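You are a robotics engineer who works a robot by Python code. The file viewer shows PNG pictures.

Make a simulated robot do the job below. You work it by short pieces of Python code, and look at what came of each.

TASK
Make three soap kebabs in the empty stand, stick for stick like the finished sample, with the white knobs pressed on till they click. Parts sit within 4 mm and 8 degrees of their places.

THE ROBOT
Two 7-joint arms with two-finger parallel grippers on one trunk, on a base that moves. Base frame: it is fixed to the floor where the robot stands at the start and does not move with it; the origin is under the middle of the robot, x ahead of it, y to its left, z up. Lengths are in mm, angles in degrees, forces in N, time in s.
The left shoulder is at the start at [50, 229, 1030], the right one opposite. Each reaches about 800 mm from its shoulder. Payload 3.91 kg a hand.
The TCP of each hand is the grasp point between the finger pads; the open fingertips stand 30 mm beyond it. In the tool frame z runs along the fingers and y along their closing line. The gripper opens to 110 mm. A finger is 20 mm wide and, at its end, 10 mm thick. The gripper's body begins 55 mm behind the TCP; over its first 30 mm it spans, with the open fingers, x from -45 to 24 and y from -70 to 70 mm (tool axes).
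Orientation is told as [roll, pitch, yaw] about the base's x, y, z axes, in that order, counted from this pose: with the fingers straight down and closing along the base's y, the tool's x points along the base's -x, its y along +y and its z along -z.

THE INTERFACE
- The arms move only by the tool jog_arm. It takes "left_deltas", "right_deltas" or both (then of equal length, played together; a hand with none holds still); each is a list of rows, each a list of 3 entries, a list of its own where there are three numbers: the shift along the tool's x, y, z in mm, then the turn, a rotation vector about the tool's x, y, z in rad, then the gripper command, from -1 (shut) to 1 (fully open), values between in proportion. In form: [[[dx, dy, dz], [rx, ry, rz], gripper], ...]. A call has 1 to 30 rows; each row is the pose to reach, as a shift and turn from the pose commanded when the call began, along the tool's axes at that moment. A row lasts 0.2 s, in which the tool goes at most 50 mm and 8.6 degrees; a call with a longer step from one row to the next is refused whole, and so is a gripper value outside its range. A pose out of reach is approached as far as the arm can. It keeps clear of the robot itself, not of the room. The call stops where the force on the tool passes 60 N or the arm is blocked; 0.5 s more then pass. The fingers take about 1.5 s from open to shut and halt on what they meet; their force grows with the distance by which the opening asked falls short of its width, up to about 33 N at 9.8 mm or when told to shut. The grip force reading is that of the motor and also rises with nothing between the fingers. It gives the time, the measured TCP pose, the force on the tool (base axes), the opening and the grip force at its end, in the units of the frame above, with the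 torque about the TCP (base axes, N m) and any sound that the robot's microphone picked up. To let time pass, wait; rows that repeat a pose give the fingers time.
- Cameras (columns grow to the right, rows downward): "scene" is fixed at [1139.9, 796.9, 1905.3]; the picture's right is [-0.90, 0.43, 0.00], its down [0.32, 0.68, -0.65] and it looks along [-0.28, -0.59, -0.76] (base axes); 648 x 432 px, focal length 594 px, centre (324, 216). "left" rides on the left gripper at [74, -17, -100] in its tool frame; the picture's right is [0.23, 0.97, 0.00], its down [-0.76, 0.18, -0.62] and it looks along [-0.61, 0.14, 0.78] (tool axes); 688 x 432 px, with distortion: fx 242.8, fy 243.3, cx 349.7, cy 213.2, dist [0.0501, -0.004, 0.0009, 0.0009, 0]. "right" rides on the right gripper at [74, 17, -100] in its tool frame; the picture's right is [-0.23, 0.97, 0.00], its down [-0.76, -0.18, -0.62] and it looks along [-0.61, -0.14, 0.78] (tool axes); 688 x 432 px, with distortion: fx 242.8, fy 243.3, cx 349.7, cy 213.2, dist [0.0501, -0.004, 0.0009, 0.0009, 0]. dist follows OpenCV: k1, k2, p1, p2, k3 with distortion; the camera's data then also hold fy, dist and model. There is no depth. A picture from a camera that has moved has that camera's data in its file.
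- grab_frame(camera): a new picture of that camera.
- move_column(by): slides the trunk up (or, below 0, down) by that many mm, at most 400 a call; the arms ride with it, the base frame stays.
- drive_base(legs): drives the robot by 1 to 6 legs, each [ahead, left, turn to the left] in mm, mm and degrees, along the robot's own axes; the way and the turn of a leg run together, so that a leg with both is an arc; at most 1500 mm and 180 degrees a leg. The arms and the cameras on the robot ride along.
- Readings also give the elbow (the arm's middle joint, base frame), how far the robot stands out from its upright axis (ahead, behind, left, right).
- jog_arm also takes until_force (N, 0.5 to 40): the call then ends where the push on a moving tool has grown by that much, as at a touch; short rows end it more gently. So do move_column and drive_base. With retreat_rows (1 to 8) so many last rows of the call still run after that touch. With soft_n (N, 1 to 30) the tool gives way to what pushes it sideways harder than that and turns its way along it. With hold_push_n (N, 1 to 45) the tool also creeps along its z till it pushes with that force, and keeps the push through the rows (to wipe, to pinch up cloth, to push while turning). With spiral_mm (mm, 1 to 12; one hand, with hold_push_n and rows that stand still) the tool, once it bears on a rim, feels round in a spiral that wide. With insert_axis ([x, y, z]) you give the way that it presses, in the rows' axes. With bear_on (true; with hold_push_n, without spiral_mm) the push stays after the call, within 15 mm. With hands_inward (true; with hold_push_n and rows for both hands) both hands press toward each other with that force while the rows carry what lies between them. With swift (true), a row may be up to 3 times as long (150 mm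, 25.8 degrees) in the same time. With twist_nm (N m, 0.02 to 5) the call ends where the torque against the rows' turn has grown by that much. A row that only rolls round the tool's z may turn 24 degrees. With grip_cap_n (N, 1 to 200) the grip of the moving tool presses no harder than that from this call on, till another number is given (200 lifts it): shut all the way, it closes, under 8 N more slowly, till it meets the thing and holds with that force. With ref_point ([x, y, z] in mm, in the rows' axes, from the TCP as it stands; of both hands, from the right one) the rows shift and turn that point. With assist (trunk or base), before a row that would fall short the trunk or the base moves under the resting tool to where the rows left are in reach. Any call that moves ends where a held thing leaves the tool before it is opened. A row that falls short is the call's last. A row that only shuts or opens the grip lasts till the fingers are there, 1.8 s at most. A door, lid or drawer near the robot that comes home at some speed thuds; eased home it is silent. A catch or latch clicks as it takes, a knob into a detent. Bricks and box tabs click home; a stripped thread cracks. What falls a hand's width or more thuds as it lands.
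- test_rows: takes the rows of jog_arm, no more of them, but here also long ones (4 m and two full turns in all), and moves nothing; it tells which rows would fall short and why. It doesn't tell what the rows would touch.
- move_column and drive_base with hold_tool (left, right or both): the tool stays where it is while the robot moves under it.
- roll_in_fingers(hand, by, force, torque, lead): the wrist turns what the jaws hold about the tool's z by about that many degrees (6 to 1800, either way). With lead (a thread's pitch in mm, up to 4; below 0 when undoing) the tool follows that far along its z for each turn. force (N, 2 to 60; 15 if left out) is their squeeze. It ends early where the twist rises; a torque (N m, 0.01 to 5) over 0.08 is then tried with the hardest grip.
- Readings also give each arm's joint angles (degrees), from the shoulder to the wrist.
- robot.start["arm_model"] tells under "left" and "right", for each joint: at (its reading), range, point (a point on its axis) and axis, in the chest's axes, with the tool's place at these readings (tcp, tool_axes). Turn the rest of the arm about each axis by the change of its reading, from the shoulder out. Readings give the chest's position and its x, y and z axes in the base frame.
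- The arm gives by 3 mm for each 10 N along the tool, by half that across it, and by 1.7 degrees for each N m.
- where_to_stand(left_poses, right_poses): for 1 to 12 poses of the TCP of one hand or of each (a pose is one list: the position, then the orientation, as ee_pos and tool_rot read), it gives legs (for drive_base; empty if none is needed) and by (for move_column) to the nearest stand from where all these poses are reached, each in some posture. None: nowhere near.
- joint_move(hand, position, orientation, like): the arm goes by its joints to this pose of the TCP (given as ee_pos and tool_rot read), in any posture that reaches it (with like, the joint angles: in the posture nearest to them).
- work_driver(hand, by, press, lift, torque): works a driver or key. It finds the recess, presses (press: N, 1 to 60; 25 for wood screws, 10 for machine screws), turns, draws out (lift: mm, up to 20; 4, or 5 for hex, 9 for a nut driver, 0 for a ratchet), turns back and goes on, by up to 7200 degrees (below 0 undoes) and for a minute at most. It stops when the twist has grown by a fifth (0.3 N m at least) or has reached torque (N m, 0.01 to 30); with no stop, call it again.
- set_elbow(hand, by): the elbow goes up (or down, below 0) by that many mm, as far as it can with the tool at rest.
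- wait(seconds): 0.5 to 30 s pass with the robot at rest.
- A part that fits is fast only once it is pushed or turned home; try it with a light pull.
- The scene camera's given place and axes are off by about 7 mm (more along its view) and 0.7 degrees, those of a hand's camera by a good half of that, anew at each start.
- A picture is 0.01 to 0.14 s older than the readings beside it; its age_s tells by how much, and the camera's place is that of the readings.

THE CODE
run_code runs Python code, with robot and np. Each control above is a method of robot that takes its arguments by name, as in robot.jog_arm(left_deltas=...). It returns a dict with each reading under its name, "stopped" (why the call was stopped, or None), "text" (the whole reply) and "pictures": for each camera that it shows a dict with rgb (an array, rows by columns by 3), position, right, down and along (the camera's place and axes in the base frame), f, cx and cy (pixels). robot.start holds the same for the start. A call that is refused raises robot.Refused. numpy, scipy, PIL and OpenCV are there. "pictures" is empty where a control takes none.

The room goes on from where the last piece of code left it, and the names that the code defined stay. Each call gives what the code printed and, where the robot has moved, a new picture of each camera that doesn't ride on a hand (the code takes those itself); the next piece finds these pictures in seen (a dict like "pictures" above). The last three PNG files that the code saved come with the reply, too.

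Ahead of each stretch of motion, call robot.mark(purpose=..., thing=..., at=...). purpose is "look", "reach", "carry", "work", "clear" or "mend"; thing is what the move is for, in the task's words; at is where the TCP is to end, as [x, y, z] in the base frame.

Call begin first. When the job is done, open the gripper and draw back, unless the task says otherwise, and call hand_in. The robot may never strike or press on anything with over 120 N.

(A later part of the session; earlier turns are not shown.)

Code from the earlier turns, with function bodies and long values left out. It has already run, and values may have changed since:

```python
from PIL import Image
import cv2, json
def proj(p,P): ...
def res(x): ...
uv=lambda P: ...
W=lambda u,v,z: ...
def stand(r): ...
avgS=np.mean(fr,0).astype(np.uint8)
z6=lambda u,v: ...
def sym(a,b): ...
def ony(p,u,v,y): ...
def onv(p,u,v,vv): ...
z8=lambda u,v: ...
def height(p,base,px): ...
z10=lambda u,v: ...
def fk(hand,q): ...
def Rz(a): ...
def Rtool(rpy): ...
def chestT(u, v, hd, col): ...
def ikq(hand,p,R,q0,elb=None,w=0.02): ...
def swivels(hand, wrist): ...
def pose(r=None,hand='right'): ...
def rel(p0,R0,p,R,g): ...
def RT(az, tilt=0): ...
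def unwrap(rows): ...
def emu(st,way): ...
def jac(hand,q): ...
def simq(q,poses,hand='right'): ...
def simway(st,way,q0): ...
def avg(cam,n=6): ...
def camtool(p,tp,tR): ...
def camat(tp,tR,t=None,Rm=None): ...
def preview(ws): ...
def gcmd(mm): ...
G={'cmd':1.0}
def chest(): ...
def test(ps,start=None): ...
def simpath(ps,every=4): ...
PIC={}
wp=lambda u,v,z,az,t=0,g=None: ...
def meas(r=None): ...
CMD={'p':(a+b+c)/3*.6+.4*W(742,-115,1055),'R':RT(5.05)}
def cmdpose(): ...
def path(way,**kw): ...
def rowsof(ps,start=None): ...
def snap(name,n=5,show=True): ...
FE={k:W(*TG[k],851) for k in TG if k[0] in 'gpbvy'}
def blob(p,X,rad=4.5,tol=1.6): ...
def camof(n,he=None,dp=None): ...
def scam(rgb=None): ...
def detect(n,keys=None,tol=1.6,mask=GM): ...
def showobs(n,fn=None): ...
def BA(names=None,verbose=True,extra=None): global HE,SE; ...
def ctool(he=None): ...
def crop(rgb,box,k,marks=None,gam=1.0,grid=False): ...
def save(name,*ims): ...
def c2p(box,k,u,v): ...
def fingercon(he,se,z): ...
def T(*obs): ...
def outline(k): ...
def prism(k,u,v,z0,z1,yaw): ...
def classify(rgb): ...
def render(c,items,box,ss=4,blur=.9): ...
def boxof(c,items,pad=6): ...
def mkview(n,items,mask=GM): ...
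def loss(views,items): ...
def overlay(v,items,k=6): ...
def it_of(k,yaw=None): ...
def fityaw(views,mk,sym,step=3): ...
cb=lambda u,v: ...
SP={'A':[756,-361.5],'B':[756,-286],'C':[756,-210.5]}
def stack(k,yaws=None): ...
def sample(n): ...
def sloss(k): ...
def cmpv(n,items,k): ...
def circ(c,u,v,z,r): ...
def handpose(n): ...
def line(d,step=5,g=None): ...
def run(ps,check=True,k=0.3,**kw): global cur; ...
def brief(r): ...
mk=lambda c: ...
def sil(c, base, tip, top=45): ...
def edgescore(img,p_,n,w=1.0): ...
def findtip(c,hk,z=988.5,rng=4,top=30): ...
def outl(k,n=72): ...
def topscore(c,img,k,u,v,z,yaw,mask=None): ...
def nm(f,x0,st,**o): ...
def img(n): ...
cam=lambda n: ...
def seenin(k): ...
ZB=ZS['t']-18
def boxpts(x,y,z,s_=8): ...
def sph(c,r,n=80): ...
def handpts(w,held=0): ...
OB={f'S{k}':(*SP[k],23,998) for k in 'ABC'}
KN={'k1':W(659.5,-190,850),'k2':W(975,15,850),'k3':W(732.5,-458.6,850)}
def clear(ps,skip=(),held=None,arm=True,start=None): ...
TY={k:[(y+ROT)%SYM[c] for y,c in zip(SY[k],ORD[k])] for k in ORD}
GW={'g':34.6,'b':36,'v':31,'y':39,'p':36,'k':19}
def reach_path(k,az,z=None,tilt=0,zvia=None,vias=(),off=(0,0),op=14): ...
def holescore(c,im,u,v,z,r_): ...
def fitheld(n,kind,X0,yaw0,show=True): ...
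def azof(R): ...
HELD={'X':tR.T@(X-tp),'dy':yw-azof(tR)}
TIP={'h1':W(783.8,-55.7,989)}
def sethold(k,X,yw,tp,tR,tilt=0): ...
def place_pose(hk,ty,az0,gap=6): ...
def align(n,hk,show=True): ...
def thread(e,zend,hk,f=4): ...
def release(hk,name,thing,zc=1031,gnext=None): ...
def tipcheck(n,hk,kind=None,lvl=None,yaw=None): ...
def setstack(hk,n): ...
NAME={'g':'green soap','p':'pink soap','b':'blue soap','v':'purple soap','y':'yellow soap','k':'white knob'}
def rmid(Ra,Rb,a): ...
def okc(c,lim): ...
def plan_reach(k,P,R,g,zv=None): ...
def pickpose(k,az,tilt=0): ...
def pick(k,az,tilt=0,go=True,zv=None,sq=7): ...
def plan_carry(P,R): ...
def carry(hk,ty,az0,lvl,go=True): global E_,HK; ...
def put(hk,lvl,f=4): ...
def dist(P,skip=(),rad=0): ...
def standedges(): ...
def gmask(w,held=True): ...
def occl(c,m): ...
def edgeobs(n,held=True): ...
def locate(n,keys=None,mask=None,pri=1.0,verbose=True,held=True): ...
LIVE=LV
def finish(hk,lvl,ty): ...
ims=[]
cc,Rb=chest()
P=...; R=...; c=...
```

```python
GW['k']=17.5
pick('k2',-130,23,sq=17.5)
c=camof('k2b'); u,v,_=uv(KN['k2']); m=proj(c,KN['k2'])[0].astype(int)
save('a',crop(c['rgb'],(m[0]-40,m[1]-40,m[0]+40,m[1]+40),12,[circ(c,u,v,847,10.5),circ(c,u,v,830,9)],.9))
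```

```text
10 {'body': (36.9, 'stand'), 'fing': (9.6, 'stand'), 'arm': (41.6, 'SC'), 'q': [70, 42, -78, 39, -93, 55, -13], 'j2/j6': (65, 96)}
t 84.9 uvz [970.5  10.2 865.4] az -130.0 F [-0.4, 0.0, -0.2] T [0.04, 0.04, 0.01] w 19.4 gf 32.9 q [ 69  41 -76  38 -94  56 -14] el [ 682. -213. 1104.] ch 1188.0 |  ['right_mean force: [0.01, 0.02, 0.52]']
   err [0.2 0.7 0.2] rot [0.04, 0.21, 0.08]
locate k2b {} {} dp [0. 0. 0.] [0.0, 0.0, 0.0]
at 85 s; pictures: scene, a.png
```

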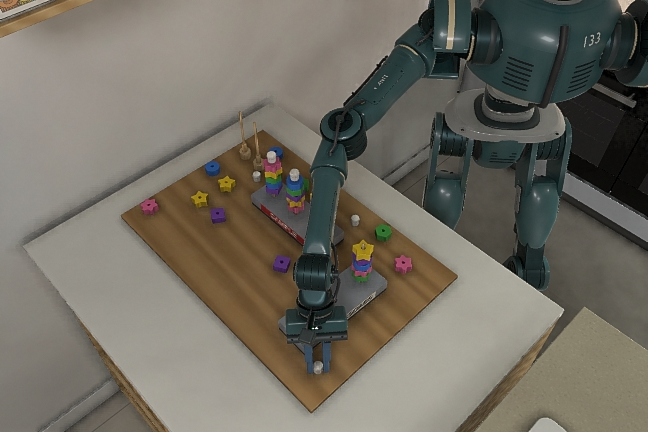

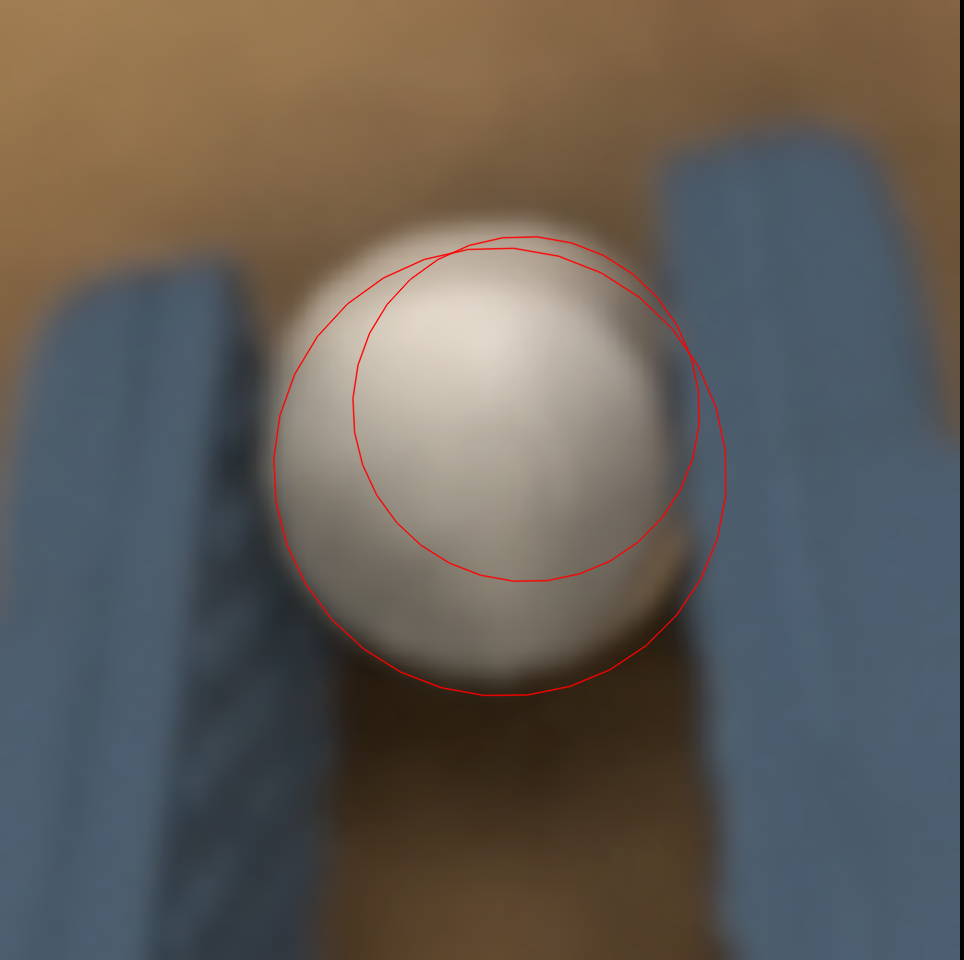

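```python
def knobsil(c,u,v,z0):
    # silhouette of the head: radius 10.1 from 13 to 18 mm above the knob's underside
    q=np.vstack([circ(c,u,v,z0+13,10.1),circ(c,u,v,z0+18,10.1),circ(c,u,v,z0+20.5,5)]); H_=cv2.convexHull(q.astype(np.float32))[:,0].astype(float)
    H_=np.vstack([H_,H_[:1]]); s_=np.r_[0,np.cumsum(np.linalg.norm(np.diff(H_,axis=0),axis=1))]; t=(np.arange(48)+.5)/48*s_[-1]
    f=lambda t:np.stack([np.interp(t,s_,H_[:,0]),np.interp(t,s_,H_[:,1])],1); d=f(t+.3)-f(t-.3); d/=np.linalg.norm(d,axis=1,keepdims=True)
    return f(t),np.stack([d[:,1],-d[:,0]],1)
def fitknob(n,X0,show=True):
    c=camof(n); u,v,z=uv(X0); z0=z-21
    sc_=lambda x_:-edgescore(img(n),*knobsil(c,x_[0],x_[1],z0),.8).sum()
    _,a,b=min((sc_([u+a,v+b]),a,b) for a in np.arange(-3,3.1,.5) for b in np.arange(-3,3.1,.5))
    o=nm(sc_,[u+a,v+b],[.3,.3]); q=knobsil(c,*o.x,z0)[0]; m=q.mean(0).astype(int)
    if show: save('a',crop(c['rgb'],(m[0]-45,m[1]-45,m[0]+45,m[1]+45),10,[np.vstack([q,q[:1]]),circ(c,*o.x,z0,8.7)],.9))
    print('knob',o.x.round(2).tolist(),'expected',uv(X0)); return W(*o.x,z)
tp,tR=handpose('k2b'); X=fitknob('k2b',np.r_[KN['k2'][:2],ZB+21]); sethold('k2',X,0,tp,tR,23)
def alignk(n,hk):
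    snap(n,show=False); tp,tR=locate(n); X=fitknob(n,tp+tR@HELD['X']); bot=X-21*(tR@HELD['up']); e=uv(TIP[hk]-bot)
    print('tilt',np.degrees(uv(tR@HELD['up'])[:2]).round(2).tolist(),'tip - hole',e.round(2).tolist()); return e
def carryk(hk,az):
    global HK,E_
    HK=hk; P,R,az=place_pose(hk,0,az,6); ps=plan_carry(P,R); c=clear(ps,held=HELD['pts']); print(len(ps),c); assert c['arm'][0]>8
    robot.mark(purpose='carry',thing='white knob',at=list(map(float,P-[0,0,6])))
    run(ps); E_=alignk(HELD['k']+'c',hk)
```

```text
knob [975.92, 17.87] expected [975.6  16.6 851.1]
held [ 3.5 -0.2 15.9] up [0.389, -0.003, -0.921] dy 129.9
at 85 s; pictures: a.png
```

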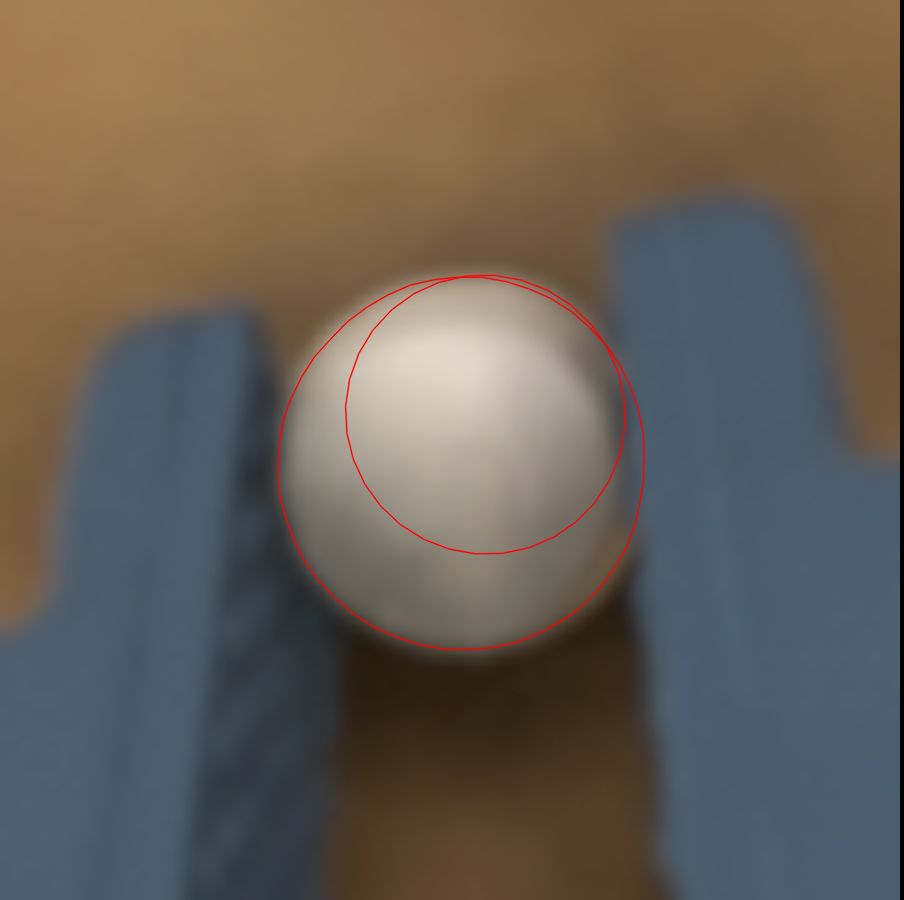

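```python
carryk('h1',-130)
Sn=avg('scene',6); cs=scam(Sn['rgb']); ms=proj(cs,TIP['h1'])[0].astype(int)
save('b',crop(cs['rgb'],(ms[0]-30,ms[1]-35,ms[0]+30,ms[1]+30),13,None,.8))
```

```text
10 {'body': (41.1, 'stand'), 'fing': (10.7, 'stand'), 'held': (4.8, 'h1'), 'arm': (47.0, 'SC'), 'q': [80, 80, -76, 114, -100, 74, 28], 'j2/j6': (80, 74)}
t 87.3 uvz [ 779.   -61.4 1030.1] az -130.0 F [0.5, 0.5, -0.2] T [0.02, 0.03, 0.0] w 19.4 gf 32.9 q [  81   80  -77  114 -100   74   28] el [ 643. -406. 1180.] ch 1187.5 |  []
   err [0.9 0.7 0.1] rot [0.04, 0.21, 0.08]
locate k2c {'v1': [0.2, 0.0], 'v2': [-0.2, 0.0], 'h2': [0.1, 0.2], 'h3': [-0.0, -0.1]} {1: (33, 0.15), 2: (5, -0.17), 3: (38, 0.14)} dp [-0.1 -1.  -0.5] [0.01, 0.02, -0.09]
knob [784.54, -55.84] expected [ 784.5  -55.9 1015.6]
tilt [0.02, -0.01] tip - hole [-0.84, 0.24, -5.61]
at 87 s; pictures: scene, a.png, b.png
```

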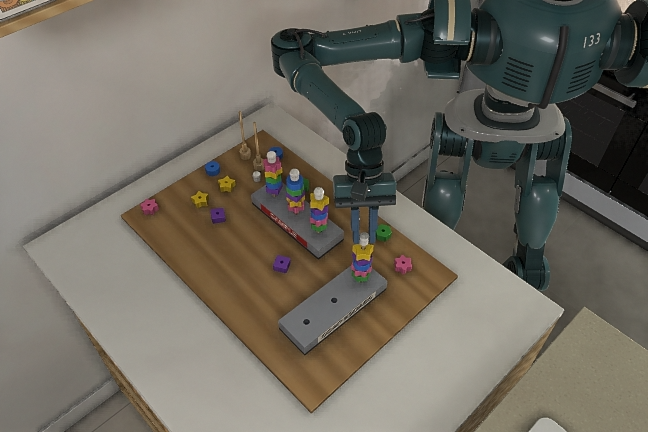

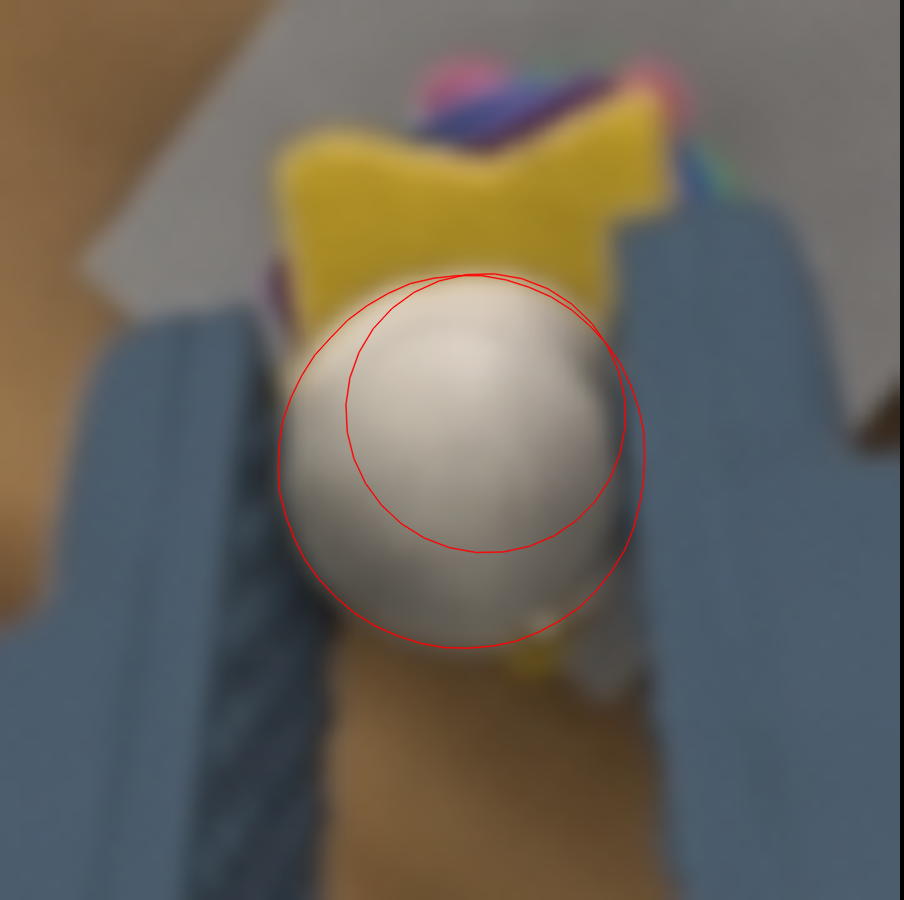

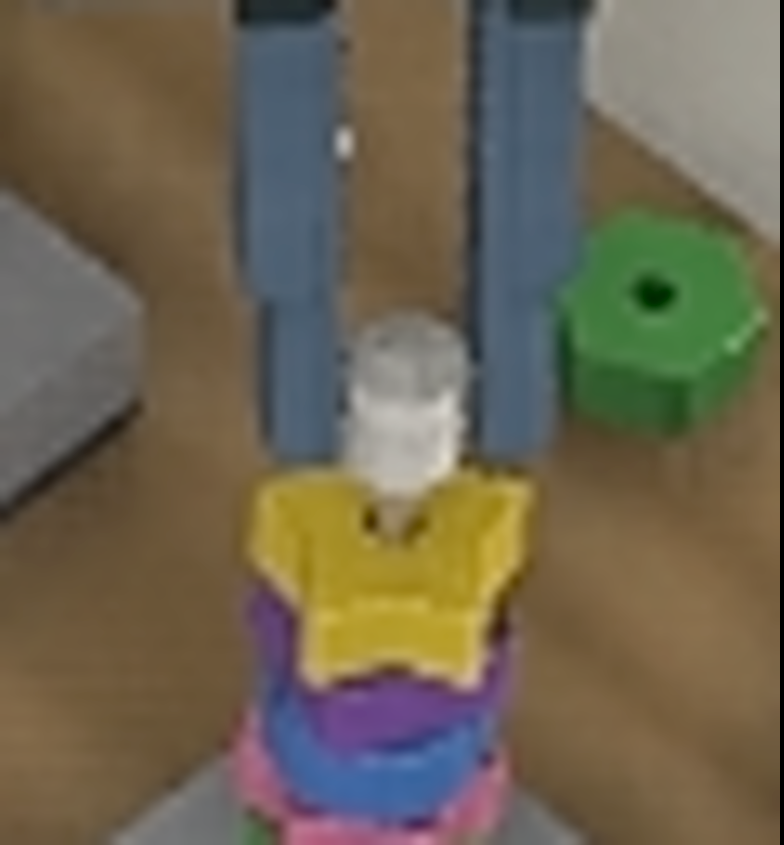

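```python
robot.mark(purpose='work',thing='white knob',at=list(map(float,CMD['p']+[0,0,E_[2]-13])))
ZK0=CMD['m'][2]+E_[2]   # TCP height at which the knob's underside is level with the tip
p0,R0_=cmdpose(); c_=W(E_[0],E_[1],0)
ps=[(p0+c_+[0,0,-z],R0_,G['cmd']) for z in np.arange(2,-E_[2]+15,2)]
r=run(ps,until_force=5,k=0); print('depth',ZK0-CMD['m'][2]); print(r['text'][-400:])
```

```text
t 90.0 uvz [ 776.5  -62.5 1012.3] az -129.9 F [-1.2, 0.0, 0.4] T [0.02, 0.06, 0.0] w 19.4 gf 32.6 q [  79   80  -78  114 -101   71   28] el [ 639. -407. 1175.] ch 1187.5 | stopped in row 10 (right hand): the force on the tool changed by as much as was asked; the ['heard: snap']
   on line [ 777.2  -62.5 1013. ] meas [ 776.8  -63.2 1013. ]
depth 10.746787794143074
): [-408.0, 95.0]
robot x, y, heading: [212.1, -34.2, 61.5]
stands out: [505.0, 295.0, 457.0, 594.0]
chest position: [213.7, -32.4, 1187.5]
chest axes: [[0.478, 0.8783, 0.0001], [-0.8783, 0.478, -0.0002], [-0.0002, 0.0, 1.0]]
heard: snap
stopped in row 10 (right hand): the force on the tool changed by as much as was asked; the commanded pose now lies on the row's line, as far along as the tool got
at 90 s; pictures: scene
```

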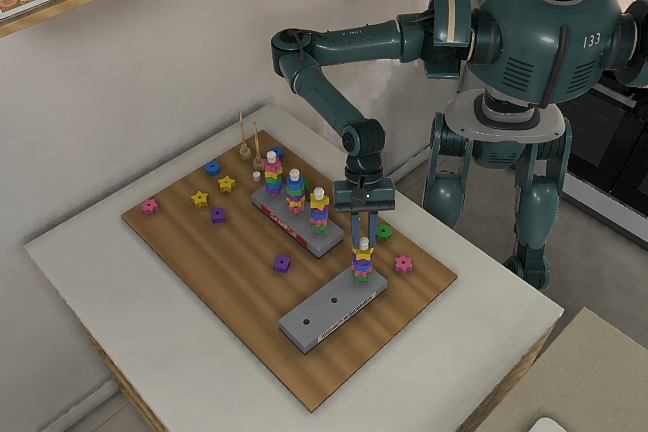

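```python
def kpic(hk):
    Sn=avg('scene',6); cs=scam(Sn['rgb']); ms=proj(cs,TIP[hk])[0].astype(int); return crop(cs['rgb'],(ms[0]-20,ms[1]-22,ms[0]+20,ms[1]+52),11,None,.8)
r=run(line([0,0,-5],1.25),until_force=10,k=0); print('depth',ZK0-CMD['m'][2]); a=kpic('h1'); snap('k2d',show=False)
zh=CMD['p'][2]
r=run(line([0,0,4],2)+line([0,0,4],4),until_force=4,k=0); print('depth',ZK0-CMD['m'][2]); b=kpic('h1'); snap('k2e',show=False)
ms=proj(scam(),W(*SP['C'],989))[0].astype(int)
save('a',a,b,crop(avgS,(ms[0]-20,ms[1]-22,ms[0]+20,ms[1]+52),11,None,.8))
save('b',crop(PIC['k2d']['rgb'],(300,135,400,235),6),crop(PIC['k2e']['rgb'],(300,135,400,235),6))
```

```text
t 91.2 uvz [ 776.6  -61.8 1012.8] az -129.8 F [0.0, -0.6, 8.8] T [0.08, 0.08, 0.01] w 19.4 gf 33.2 q [  79   80  -78  115 -102   71   28] el [ 639. -407. 1177.] ch 1188.3 |  []
   err [-0.5  0.1  4.4] rot [0.39, -0.52, 0.14]
depth 11.374762253708468
t 92.0 uvz [ 776.7  -61.9 1012.9] az -129.9 F [0.4, 0.5, 2.0] T [0.12, -0.01, -0.01] w 19.4 gf 33.0 q [  79   80  -78  115 -102   71   28] el [ 639. -407. 1177.] ch 1188.0 |  []
   err [-0.6  0.1  1.2] rot [0.2, -0.12, 0.12]
depth 10.516417039118778
at 92 s; pictures: scene, a.png, b.png
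```

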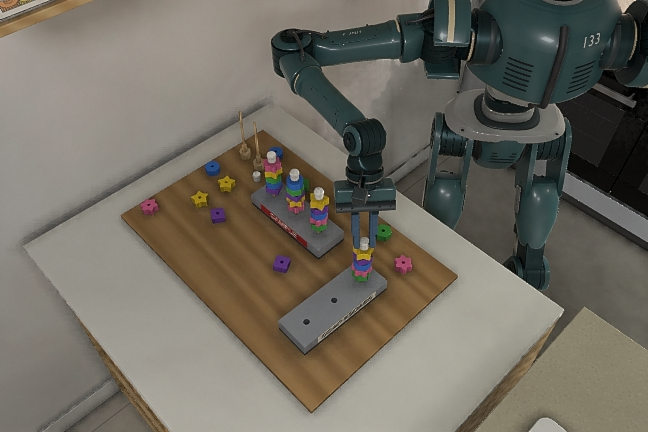

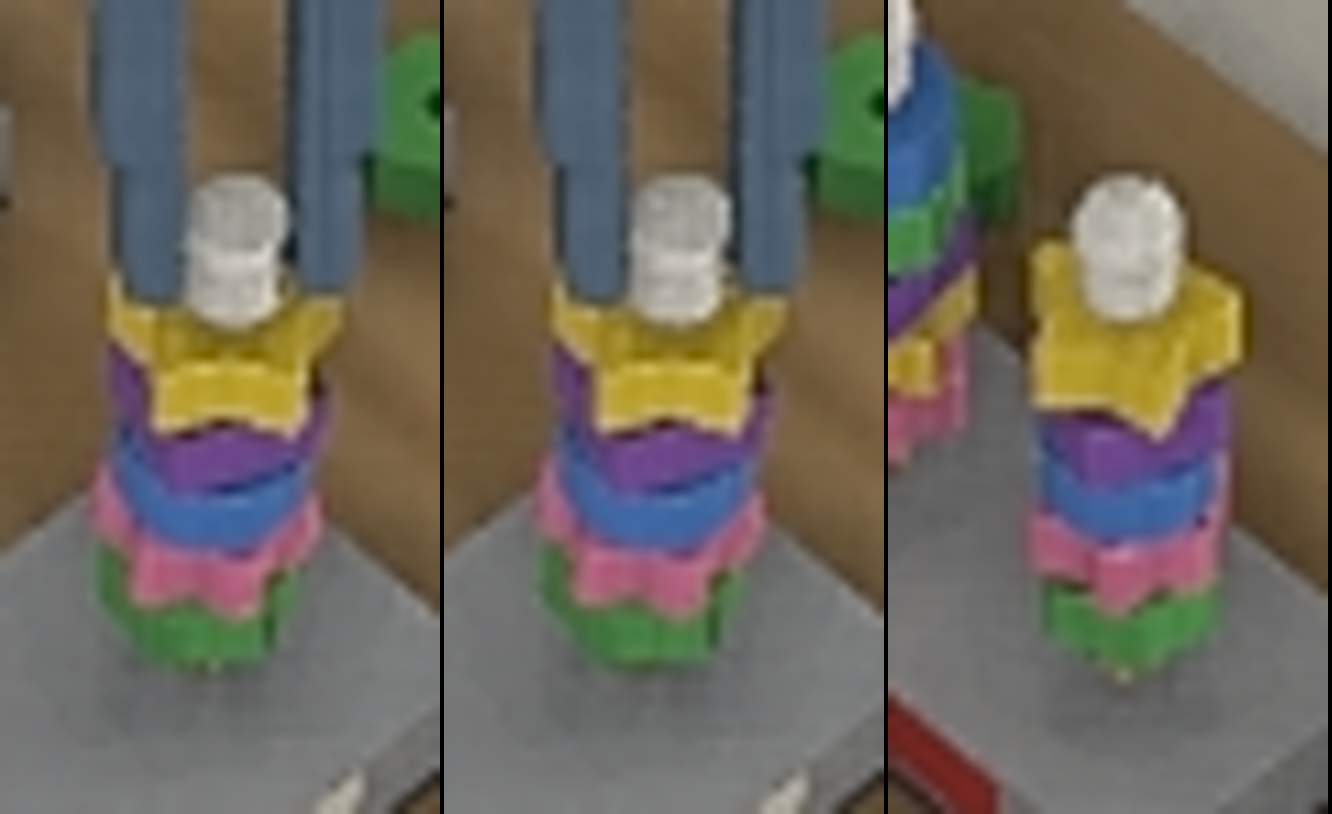

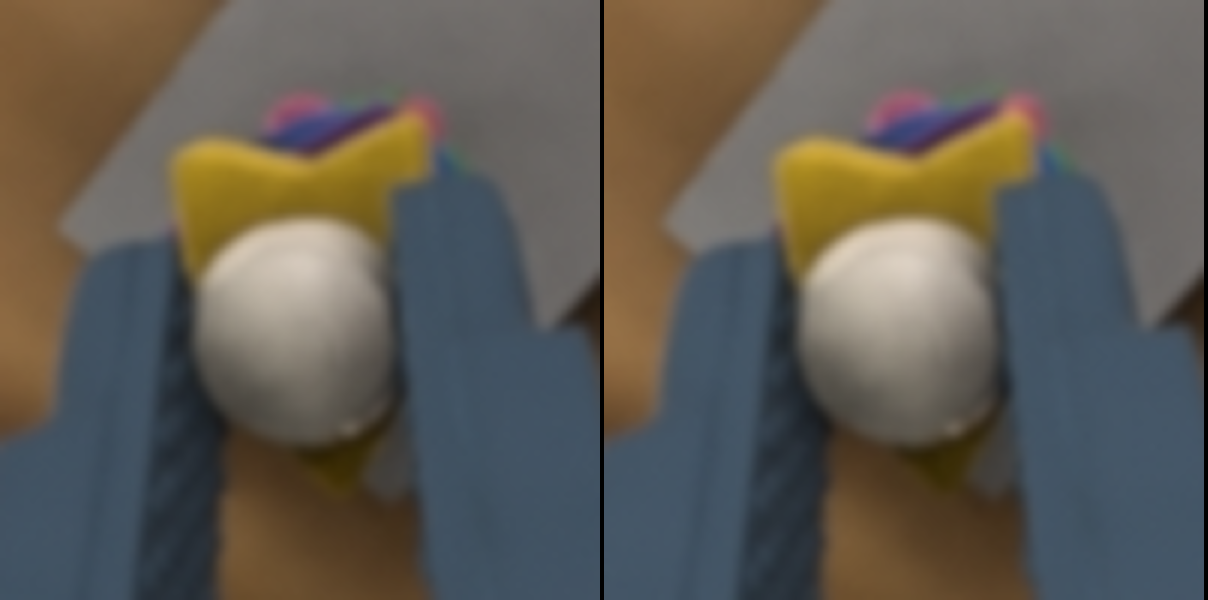

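```python
r=run(line([0,0,4.5],2.25),until_force=6,k=0); print('depth',ZK0-CMD['m'][2]); b=kpic('h1'); snap('k2f',show=False)
save('a',a,b)
save('b',crop(PIC['k2d']['rgb'],(300,135,400,235),6),crop(PIC['k2f']['rgb'],(300,135,400,235),6))
```

```text
t 92.8 uvz [ 777.1  -62.9 1016. ] az -129.9 F [-0.6, -0.4, -1.7] T [0.1, 0.03, 0.01] w 19.4 gf 32.9 q [  79   80  -77  114 -102   72   28] el [ 639. -407. 1177.] ch 1187.5 |  []
   err [-0.9  0.  -0.6] rot [0.2, -0.12, 0.12]
depth 7.881204015528169
at 93 s; pictures: scene, a.png, b.png
```

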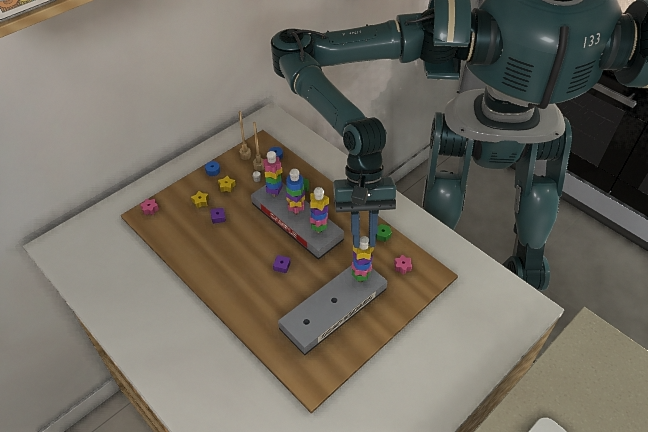

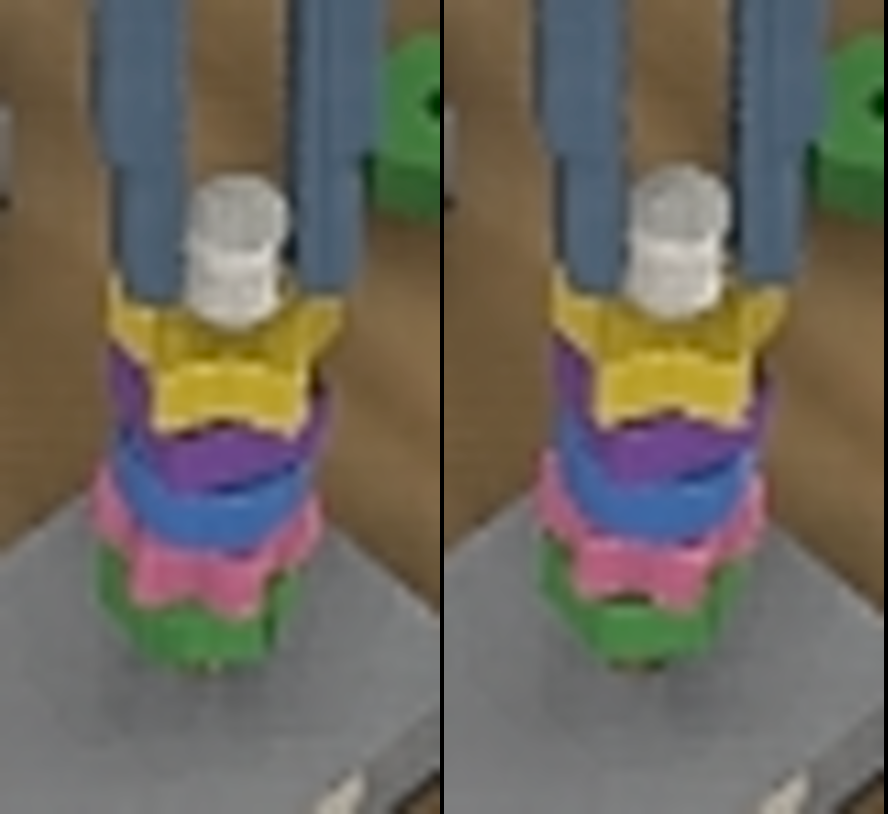

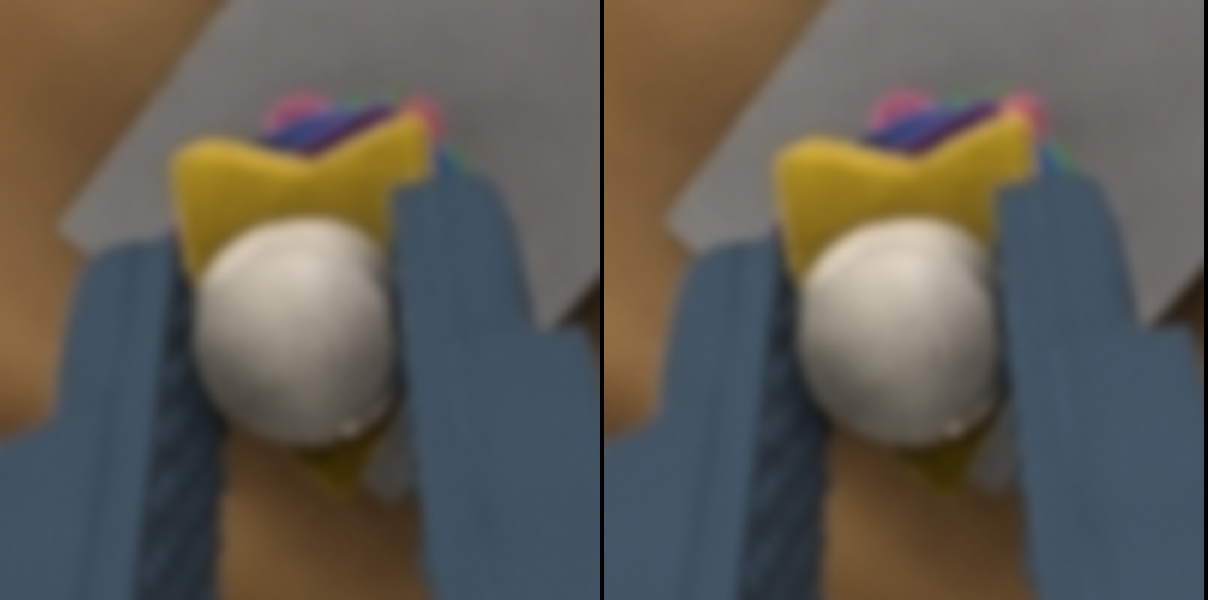

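```python
r=run(line([0,0,-5.5],2.75),until_force=5,k=0); print('depth',ZK0-CMD['m'][2])
release('h1','k2g','white knob',zc=1043); HELD.pop('pts')
h0=uv(FE['h1']); OB['h1']=(h0[0],h0[1],10.5,1000)
save('a',kpic('h1'))
# sticks 2 and 1 from the earlier close pictures
def findstick(n,u,v,z=978.2):
    c=camof(n); sc_=lambda x_:-edgescore(img(n),*sil(c,W(x_[0],x_[1],840),W(x_[0],x_[1],z),25)).sum()
    return nm(sc_,[u,v],[.4,.4]).x
print('s3',findstick('s3a',700.5,-431.6),'s2',findstick('s3a',701,-486.6))
c=camof('s3a'); save('b',crop(c['rgb'],(335,130,395,280),7,[circ(c,700.5,v,z,r_) for v in(-486.6,-541.6) for z,r_ in((978.2,3),(849,14))],.8))
```

```text
t 94.1 uvz [ 776.4  -63.2 1013.1] az -129.9 F [-0.8, 0.7, -0.4] T [0.09, 0.07, 0.02] w 19.4 gf 32.7 q [  78   80  -77  115 -102   71   28] el [ 639. -407. 1177.] ch 1187.5 | stopped in row 2 (right hand): the force on the tool changed by as much as was asked; the  []
   on line [ 777.2  -62.5 1012.9] meas [ 776.3  -63.  1012.9]
depth 10.81765588478902
t 95.5 uvz [ 776.7  -63.3 1042.5] az -129.9 F [0.0, -0.2, -0.7] T [-0.02, 0.02, 0.02] w 31.5 gf 0.1 q [ 81  80 -75 114 -99  76  27] el [ 642. -409. 1181.] ch 1187.5 |  []
   err [-0.9 -1.  -0.3] rot [0.34, -0.11, 0.16]
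s3 [ 700.2 -431.4] s2 [ 700.  -486.7]
at 95 s; pictures: scene, a.png, b.png
```

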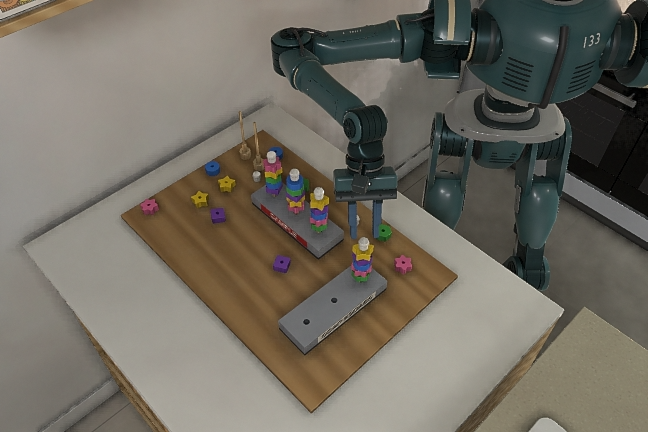

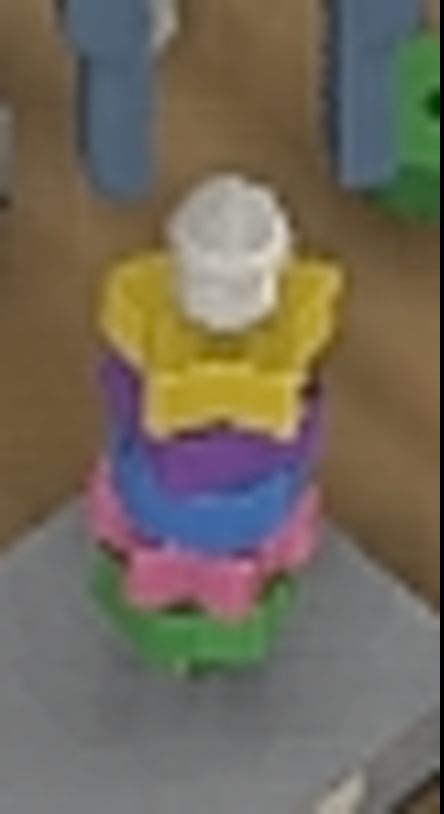

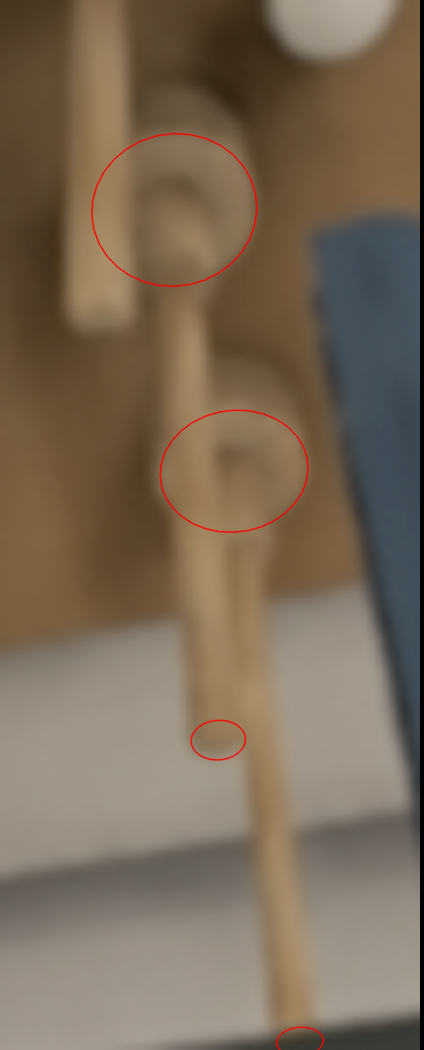

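```python
def getstick(name,u,v,az,vias):
    ps=path(vias+[wp(u,v,1018,az,0,gcmd(28)),wp(u,v,963,az,0,gcmd(20))]); c=clear(ps,(name,)); print(len(ps),c)
    assert c['fing'][0]>9 and c['body'][0]>15 and c['arm'][0]>15
    robot.mark(purpose='reach',thing='stick',at=list(map(float,ps[-1][0])))
    run(ps+[(ps[-1][0],ps[-1][1],-1.0)]); snap(name+'b'); OB.pop(name)
    return locate(name+'b',held=False)
tp,tR=getstick('s2',700.0,-487.3,-110,[wp(715,-200,1046,-122,14),wp(698,-400,1042,-112,2)])
FOOT=tR.T@(W(700.4,-486.6,829.5)-tp); print(FOOT)
```

```text
15 {'body': (39.0, 's2'), 'fing': (14.7, 'h1'), 'arm': (73.1, 'wall'), 'q': [84, 132, -95, 104, -88, 79, -55], 'j2/j6': (132, 90)}
t 99.5 uvz [ 699.7 -487.8  963.7] az -110.0 F [-0.3, -1.1, -0.1] T [0.01, 0.01, 0.01] w 4.9 gf 32.9 q [ 83 132 -94 104 -88  80 -55] el [ 410. -544. 1208.] ch 1185.2 |  []
   err [-0.2 -0.6  0.6] rot [-0.19, 0.07, 0.0]
locate s2b {'y3': [0.0, -0.0], 'b3': [-0.1, -0.1], 'b2': [-0.0, -0.1]} {} dp [ 0.3  0.8 -0.4] [0.05, 0.01, 0.0]
[  0.9   0.2 133.7]
at 100 s; pictures: scene, s2b.png
```

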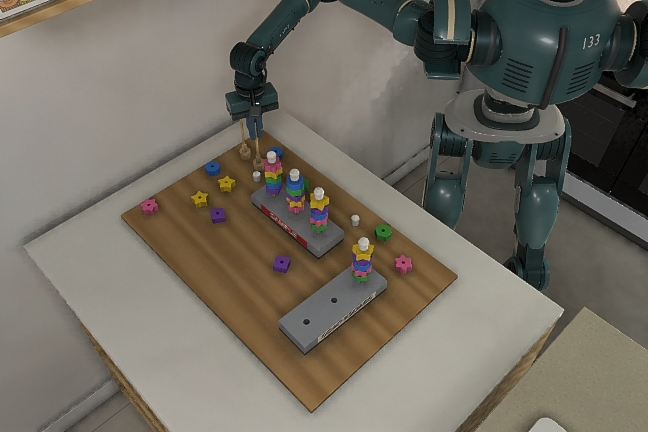

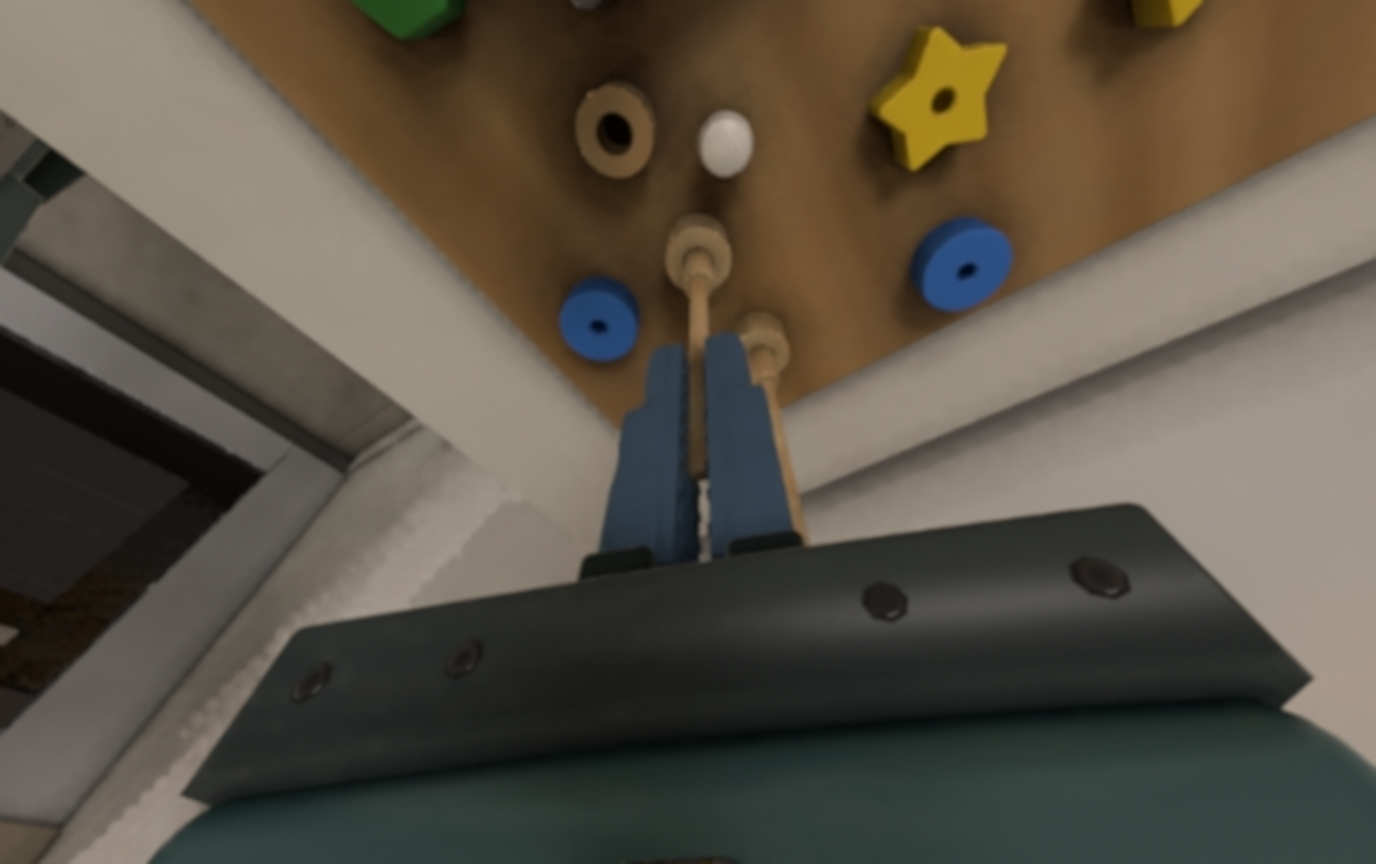

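```python
def carrystick(hk,az,vias,cupname):
    global FOOT
    HELD.clear(); HELD.update(k='s',tilt=0); a=np.linspace(0,2*np.pi,8,endpoint=False)
    pts=np.array([[FOOT[0]+r_*np.cos(t),FOOT[1]+r_*np.sin(t),FOOT[2]-z] for t in a for z,r_ in((0,6),(20,6),(44,6),(70,3),(100,3))]); HELD['pts']=pts
    Rg=RT(az); tgt=FE[hk]+[0,0,37]-Rg@FOOT; p0,R0_=cmdpose()
    ps=path([(p0+[0,0,42],R0_,None)]+vias+[(tgt,Rg,None)],ease=4); c=clear(ps,(cupname,),held=pts); print(len(ps),c)
    assert c['held'][0]>12 and c['fing'][0]>10 and c['arm'][0]>15
    print([uv(a[0]-p0).round(1).tolist() for a in ps[:5]])
    robot.mark(purpose='carry',thing='stick',at=list(map(float,np.r_[tgt[:2],974])))
    run(ps); n=hk+'a'; snap(n,show=False); tp,tR=locate(n); c=camof(n); Sn=avg('scene',8); cs=scam(Sn['rgb'])
    ft=uv(tp+tR@FOOT); hu=uv(FE[hk]); print('foot',ft,'hole',hu); ms=proj(cs,FE[hk])[0].astype(int)
    mk=lambda c:[circ(c,*hu,6.2),circ(c,ft[0],ft[1],ft[2]+1.5,6),circ(c,ft[0],ft[1],ft[2]+45,6)]
    save('a',crop(c['rgb'],(325,95,375,175),13,mk(c),.8),crop(cs['rgb'],(ms[0]-18,ms[1]-48,ms[0]+18,ms[1]+12),17,mk(cs),.8))
    return hu-ft
eS=carrystick('h2',-110,[(CMD['p']+[0,0,72],CMD['R'],None),wp(805,-440,1038,-110),wp(850,-290,1038,-110)],'c2')
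```

```text
17 {'body': (48.7, 's1'), 'fing': (26.9, 'SA'), 'held': (27.0, 'k3'), 'arm': (73.3, 'wall'), 'q': [82, 58, -70, 75, -98, 102, -12], 'j2/j6': (133, 102)}
[[0.0, 0.0, 11.2], [0.0, 0.0, 32.7], [0.0, 0.0, 64.3], [31.4, 10.2, 73.9], [69.4, 25.2, 74.6]]
t 103.3 uvz [ 857.8  -58.9 1036.3] az -110.0 F [-0.1, -0.6, 0.3] T [-0.01, -0.04, -0.01] w 4.9 gf 32.3 q [ 82  58 -71  76 -97 101 -11] el [ 687. -300. 1176.] ch 1190.2 |  []
   err [-1.6  0.2 -0.1] rot [-0.22, -0.03, 0.0]
locate h2a {'p1': [-0.0, 0.1], 'v1': [-0.0, 0.2], 'h2': [-0.0, 0.3], 'h3': [0.1, -0.0]} {0: (5, 0.28), 1: (32, 0.18), 2: (12, -0.18)} dp [ 0.7 -0.1  0.3] [0.0, -0.06, 0.01]
foot [857.9 -58.7 903.3] hole [858.7 -58.3 866.1]
at 103 s; pictures: scene, a.png
```

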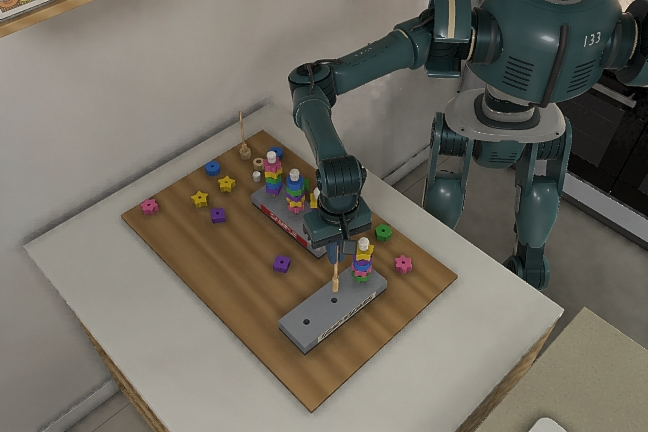

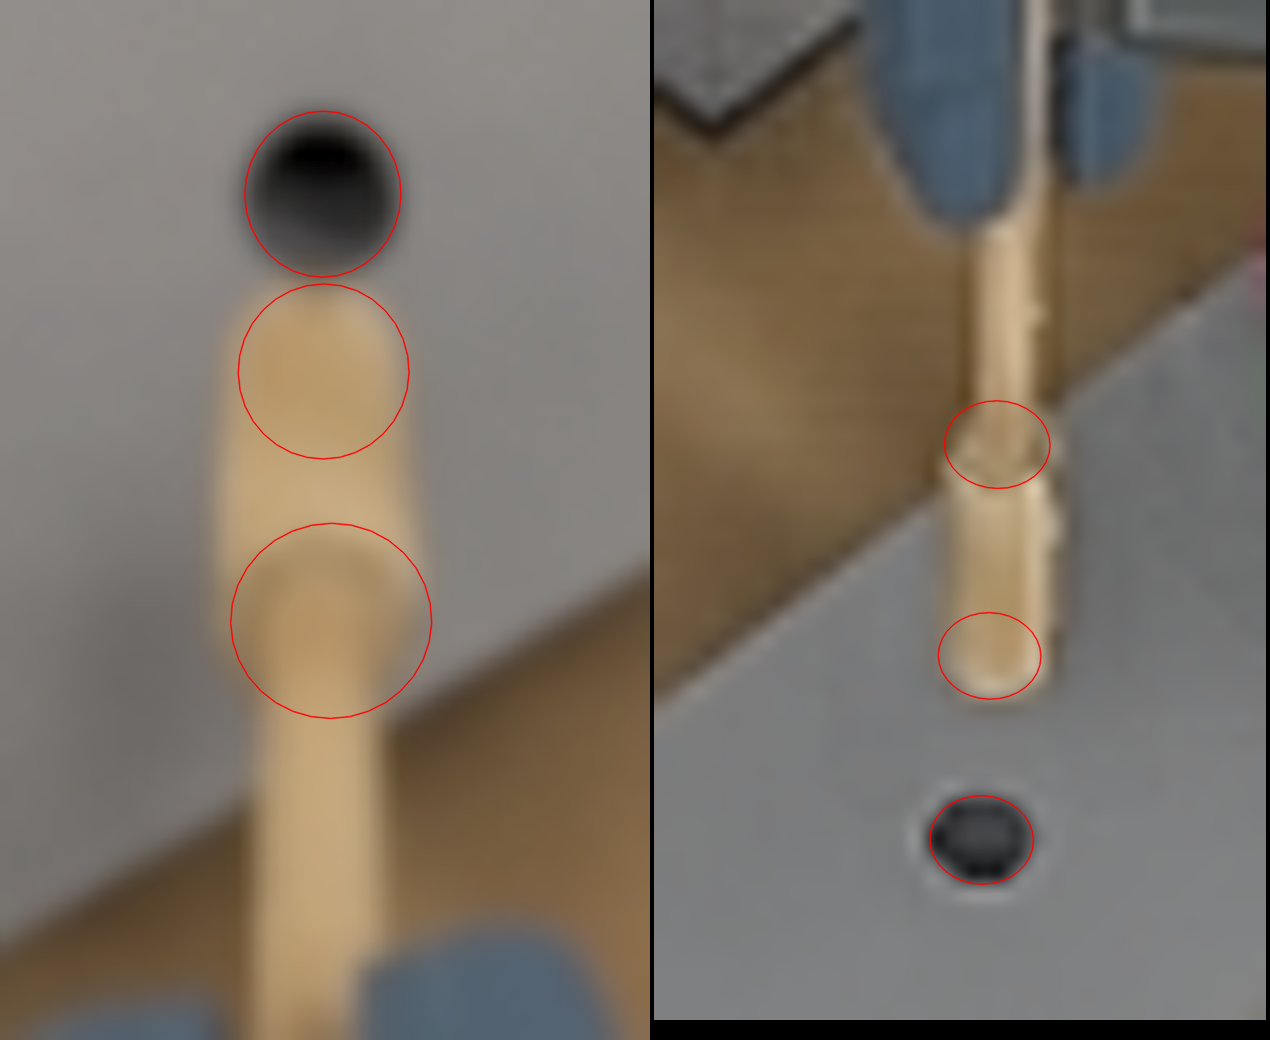

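```python
def seatstick(hk,du,dv):
    run(path([(CMD['p']+W(du,dv,-31),CMD['R'],None)],vmax=18,ease=2),k=0)
    r=run(line([0,0,-36],4),until_force=7); zf=CMD['m'][2]-FOOT[2]; print('foot z',zf)
    if zf>842.5: snap(hk+'b'); return False
    robot.mark(purpose='clear',thing='stick',at=list(map(float,np.r_[CMD['p'][:2],1036])))
    G['cmd']=gcmd(24); ps=[(*cmdpose(),G['cmd'])]+path([(np.r_[CMD['p'][:2],1036],CMD['R'],gcmd(48))],vmax=25,ease=2)
    run(ps); snap(hk+'c',show=False); HELD.pop('pts'); LIVE.discard(hk); h0=uv(FE[hk]); OB[hk]=(h0[0],h0[1],4,990); TIP[hk]=W(h0[0],h0[1],989)
    tipcheck(hk+'c',hk); return True
seatstick('h2',1.4,0.2)
```

```text
t 104.3 uvz [ 860.   -59.6 1006.8] az -110.0 F [0.5, -1.0, 0.1] T [0.03, -0.01, -0.01] w 4.9 gf 33.0 q [ 79  59 -72  76 -98  97 -12] el [ 684. -303. 1161.] ch 1190.2 |  []
   err [-0.1 -1.5  0.8] rot [-0.03, 0.04, -0.0]
t 106.5 uvz [859.6 -59.8 973.8] az -110.0 F [-1.1, -1.2, 5.8] T [-0.11, 0.12, -0.04] w 4.9 gf 33.4 q [ 76  58 -73  75 -98  93 -12] el [ 686. -304. 1154.] ch 1189.7 |  []
   err [-0.7  0.1  3.3] rot [-0.09, 0.17, -0.0]
foot z 839.4068508115447
t 109.2 uvz [ 860.   -58.9 1035.2] az -110.0 F [0.3, 0.7, 0.1] T [0.0, -0.03, 0.01] w 47.8 gf 0.0 q [ 82  58 -71  75 -98 101 -12] el [ 686. -298. 1172.] ch 1189.6 |  []
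   err [ 0.3 -0.2 -0.9] rot [-0.0, -0.01, 0.0]
locate h2c {'p1': [0.1, 0.2], 'h3': [0.2, 0.1]} {0: (5, 0.39), 1: (32, 0.15), 2: (12, -0.05)} dp [ 1.  -0.  -0.2] [0.03, -0.07, 0.02]
tip [860.3 -55.7 989. ] was [858.7 -58.3 989. ]
at 109 s; pictures: scene, a.png
```

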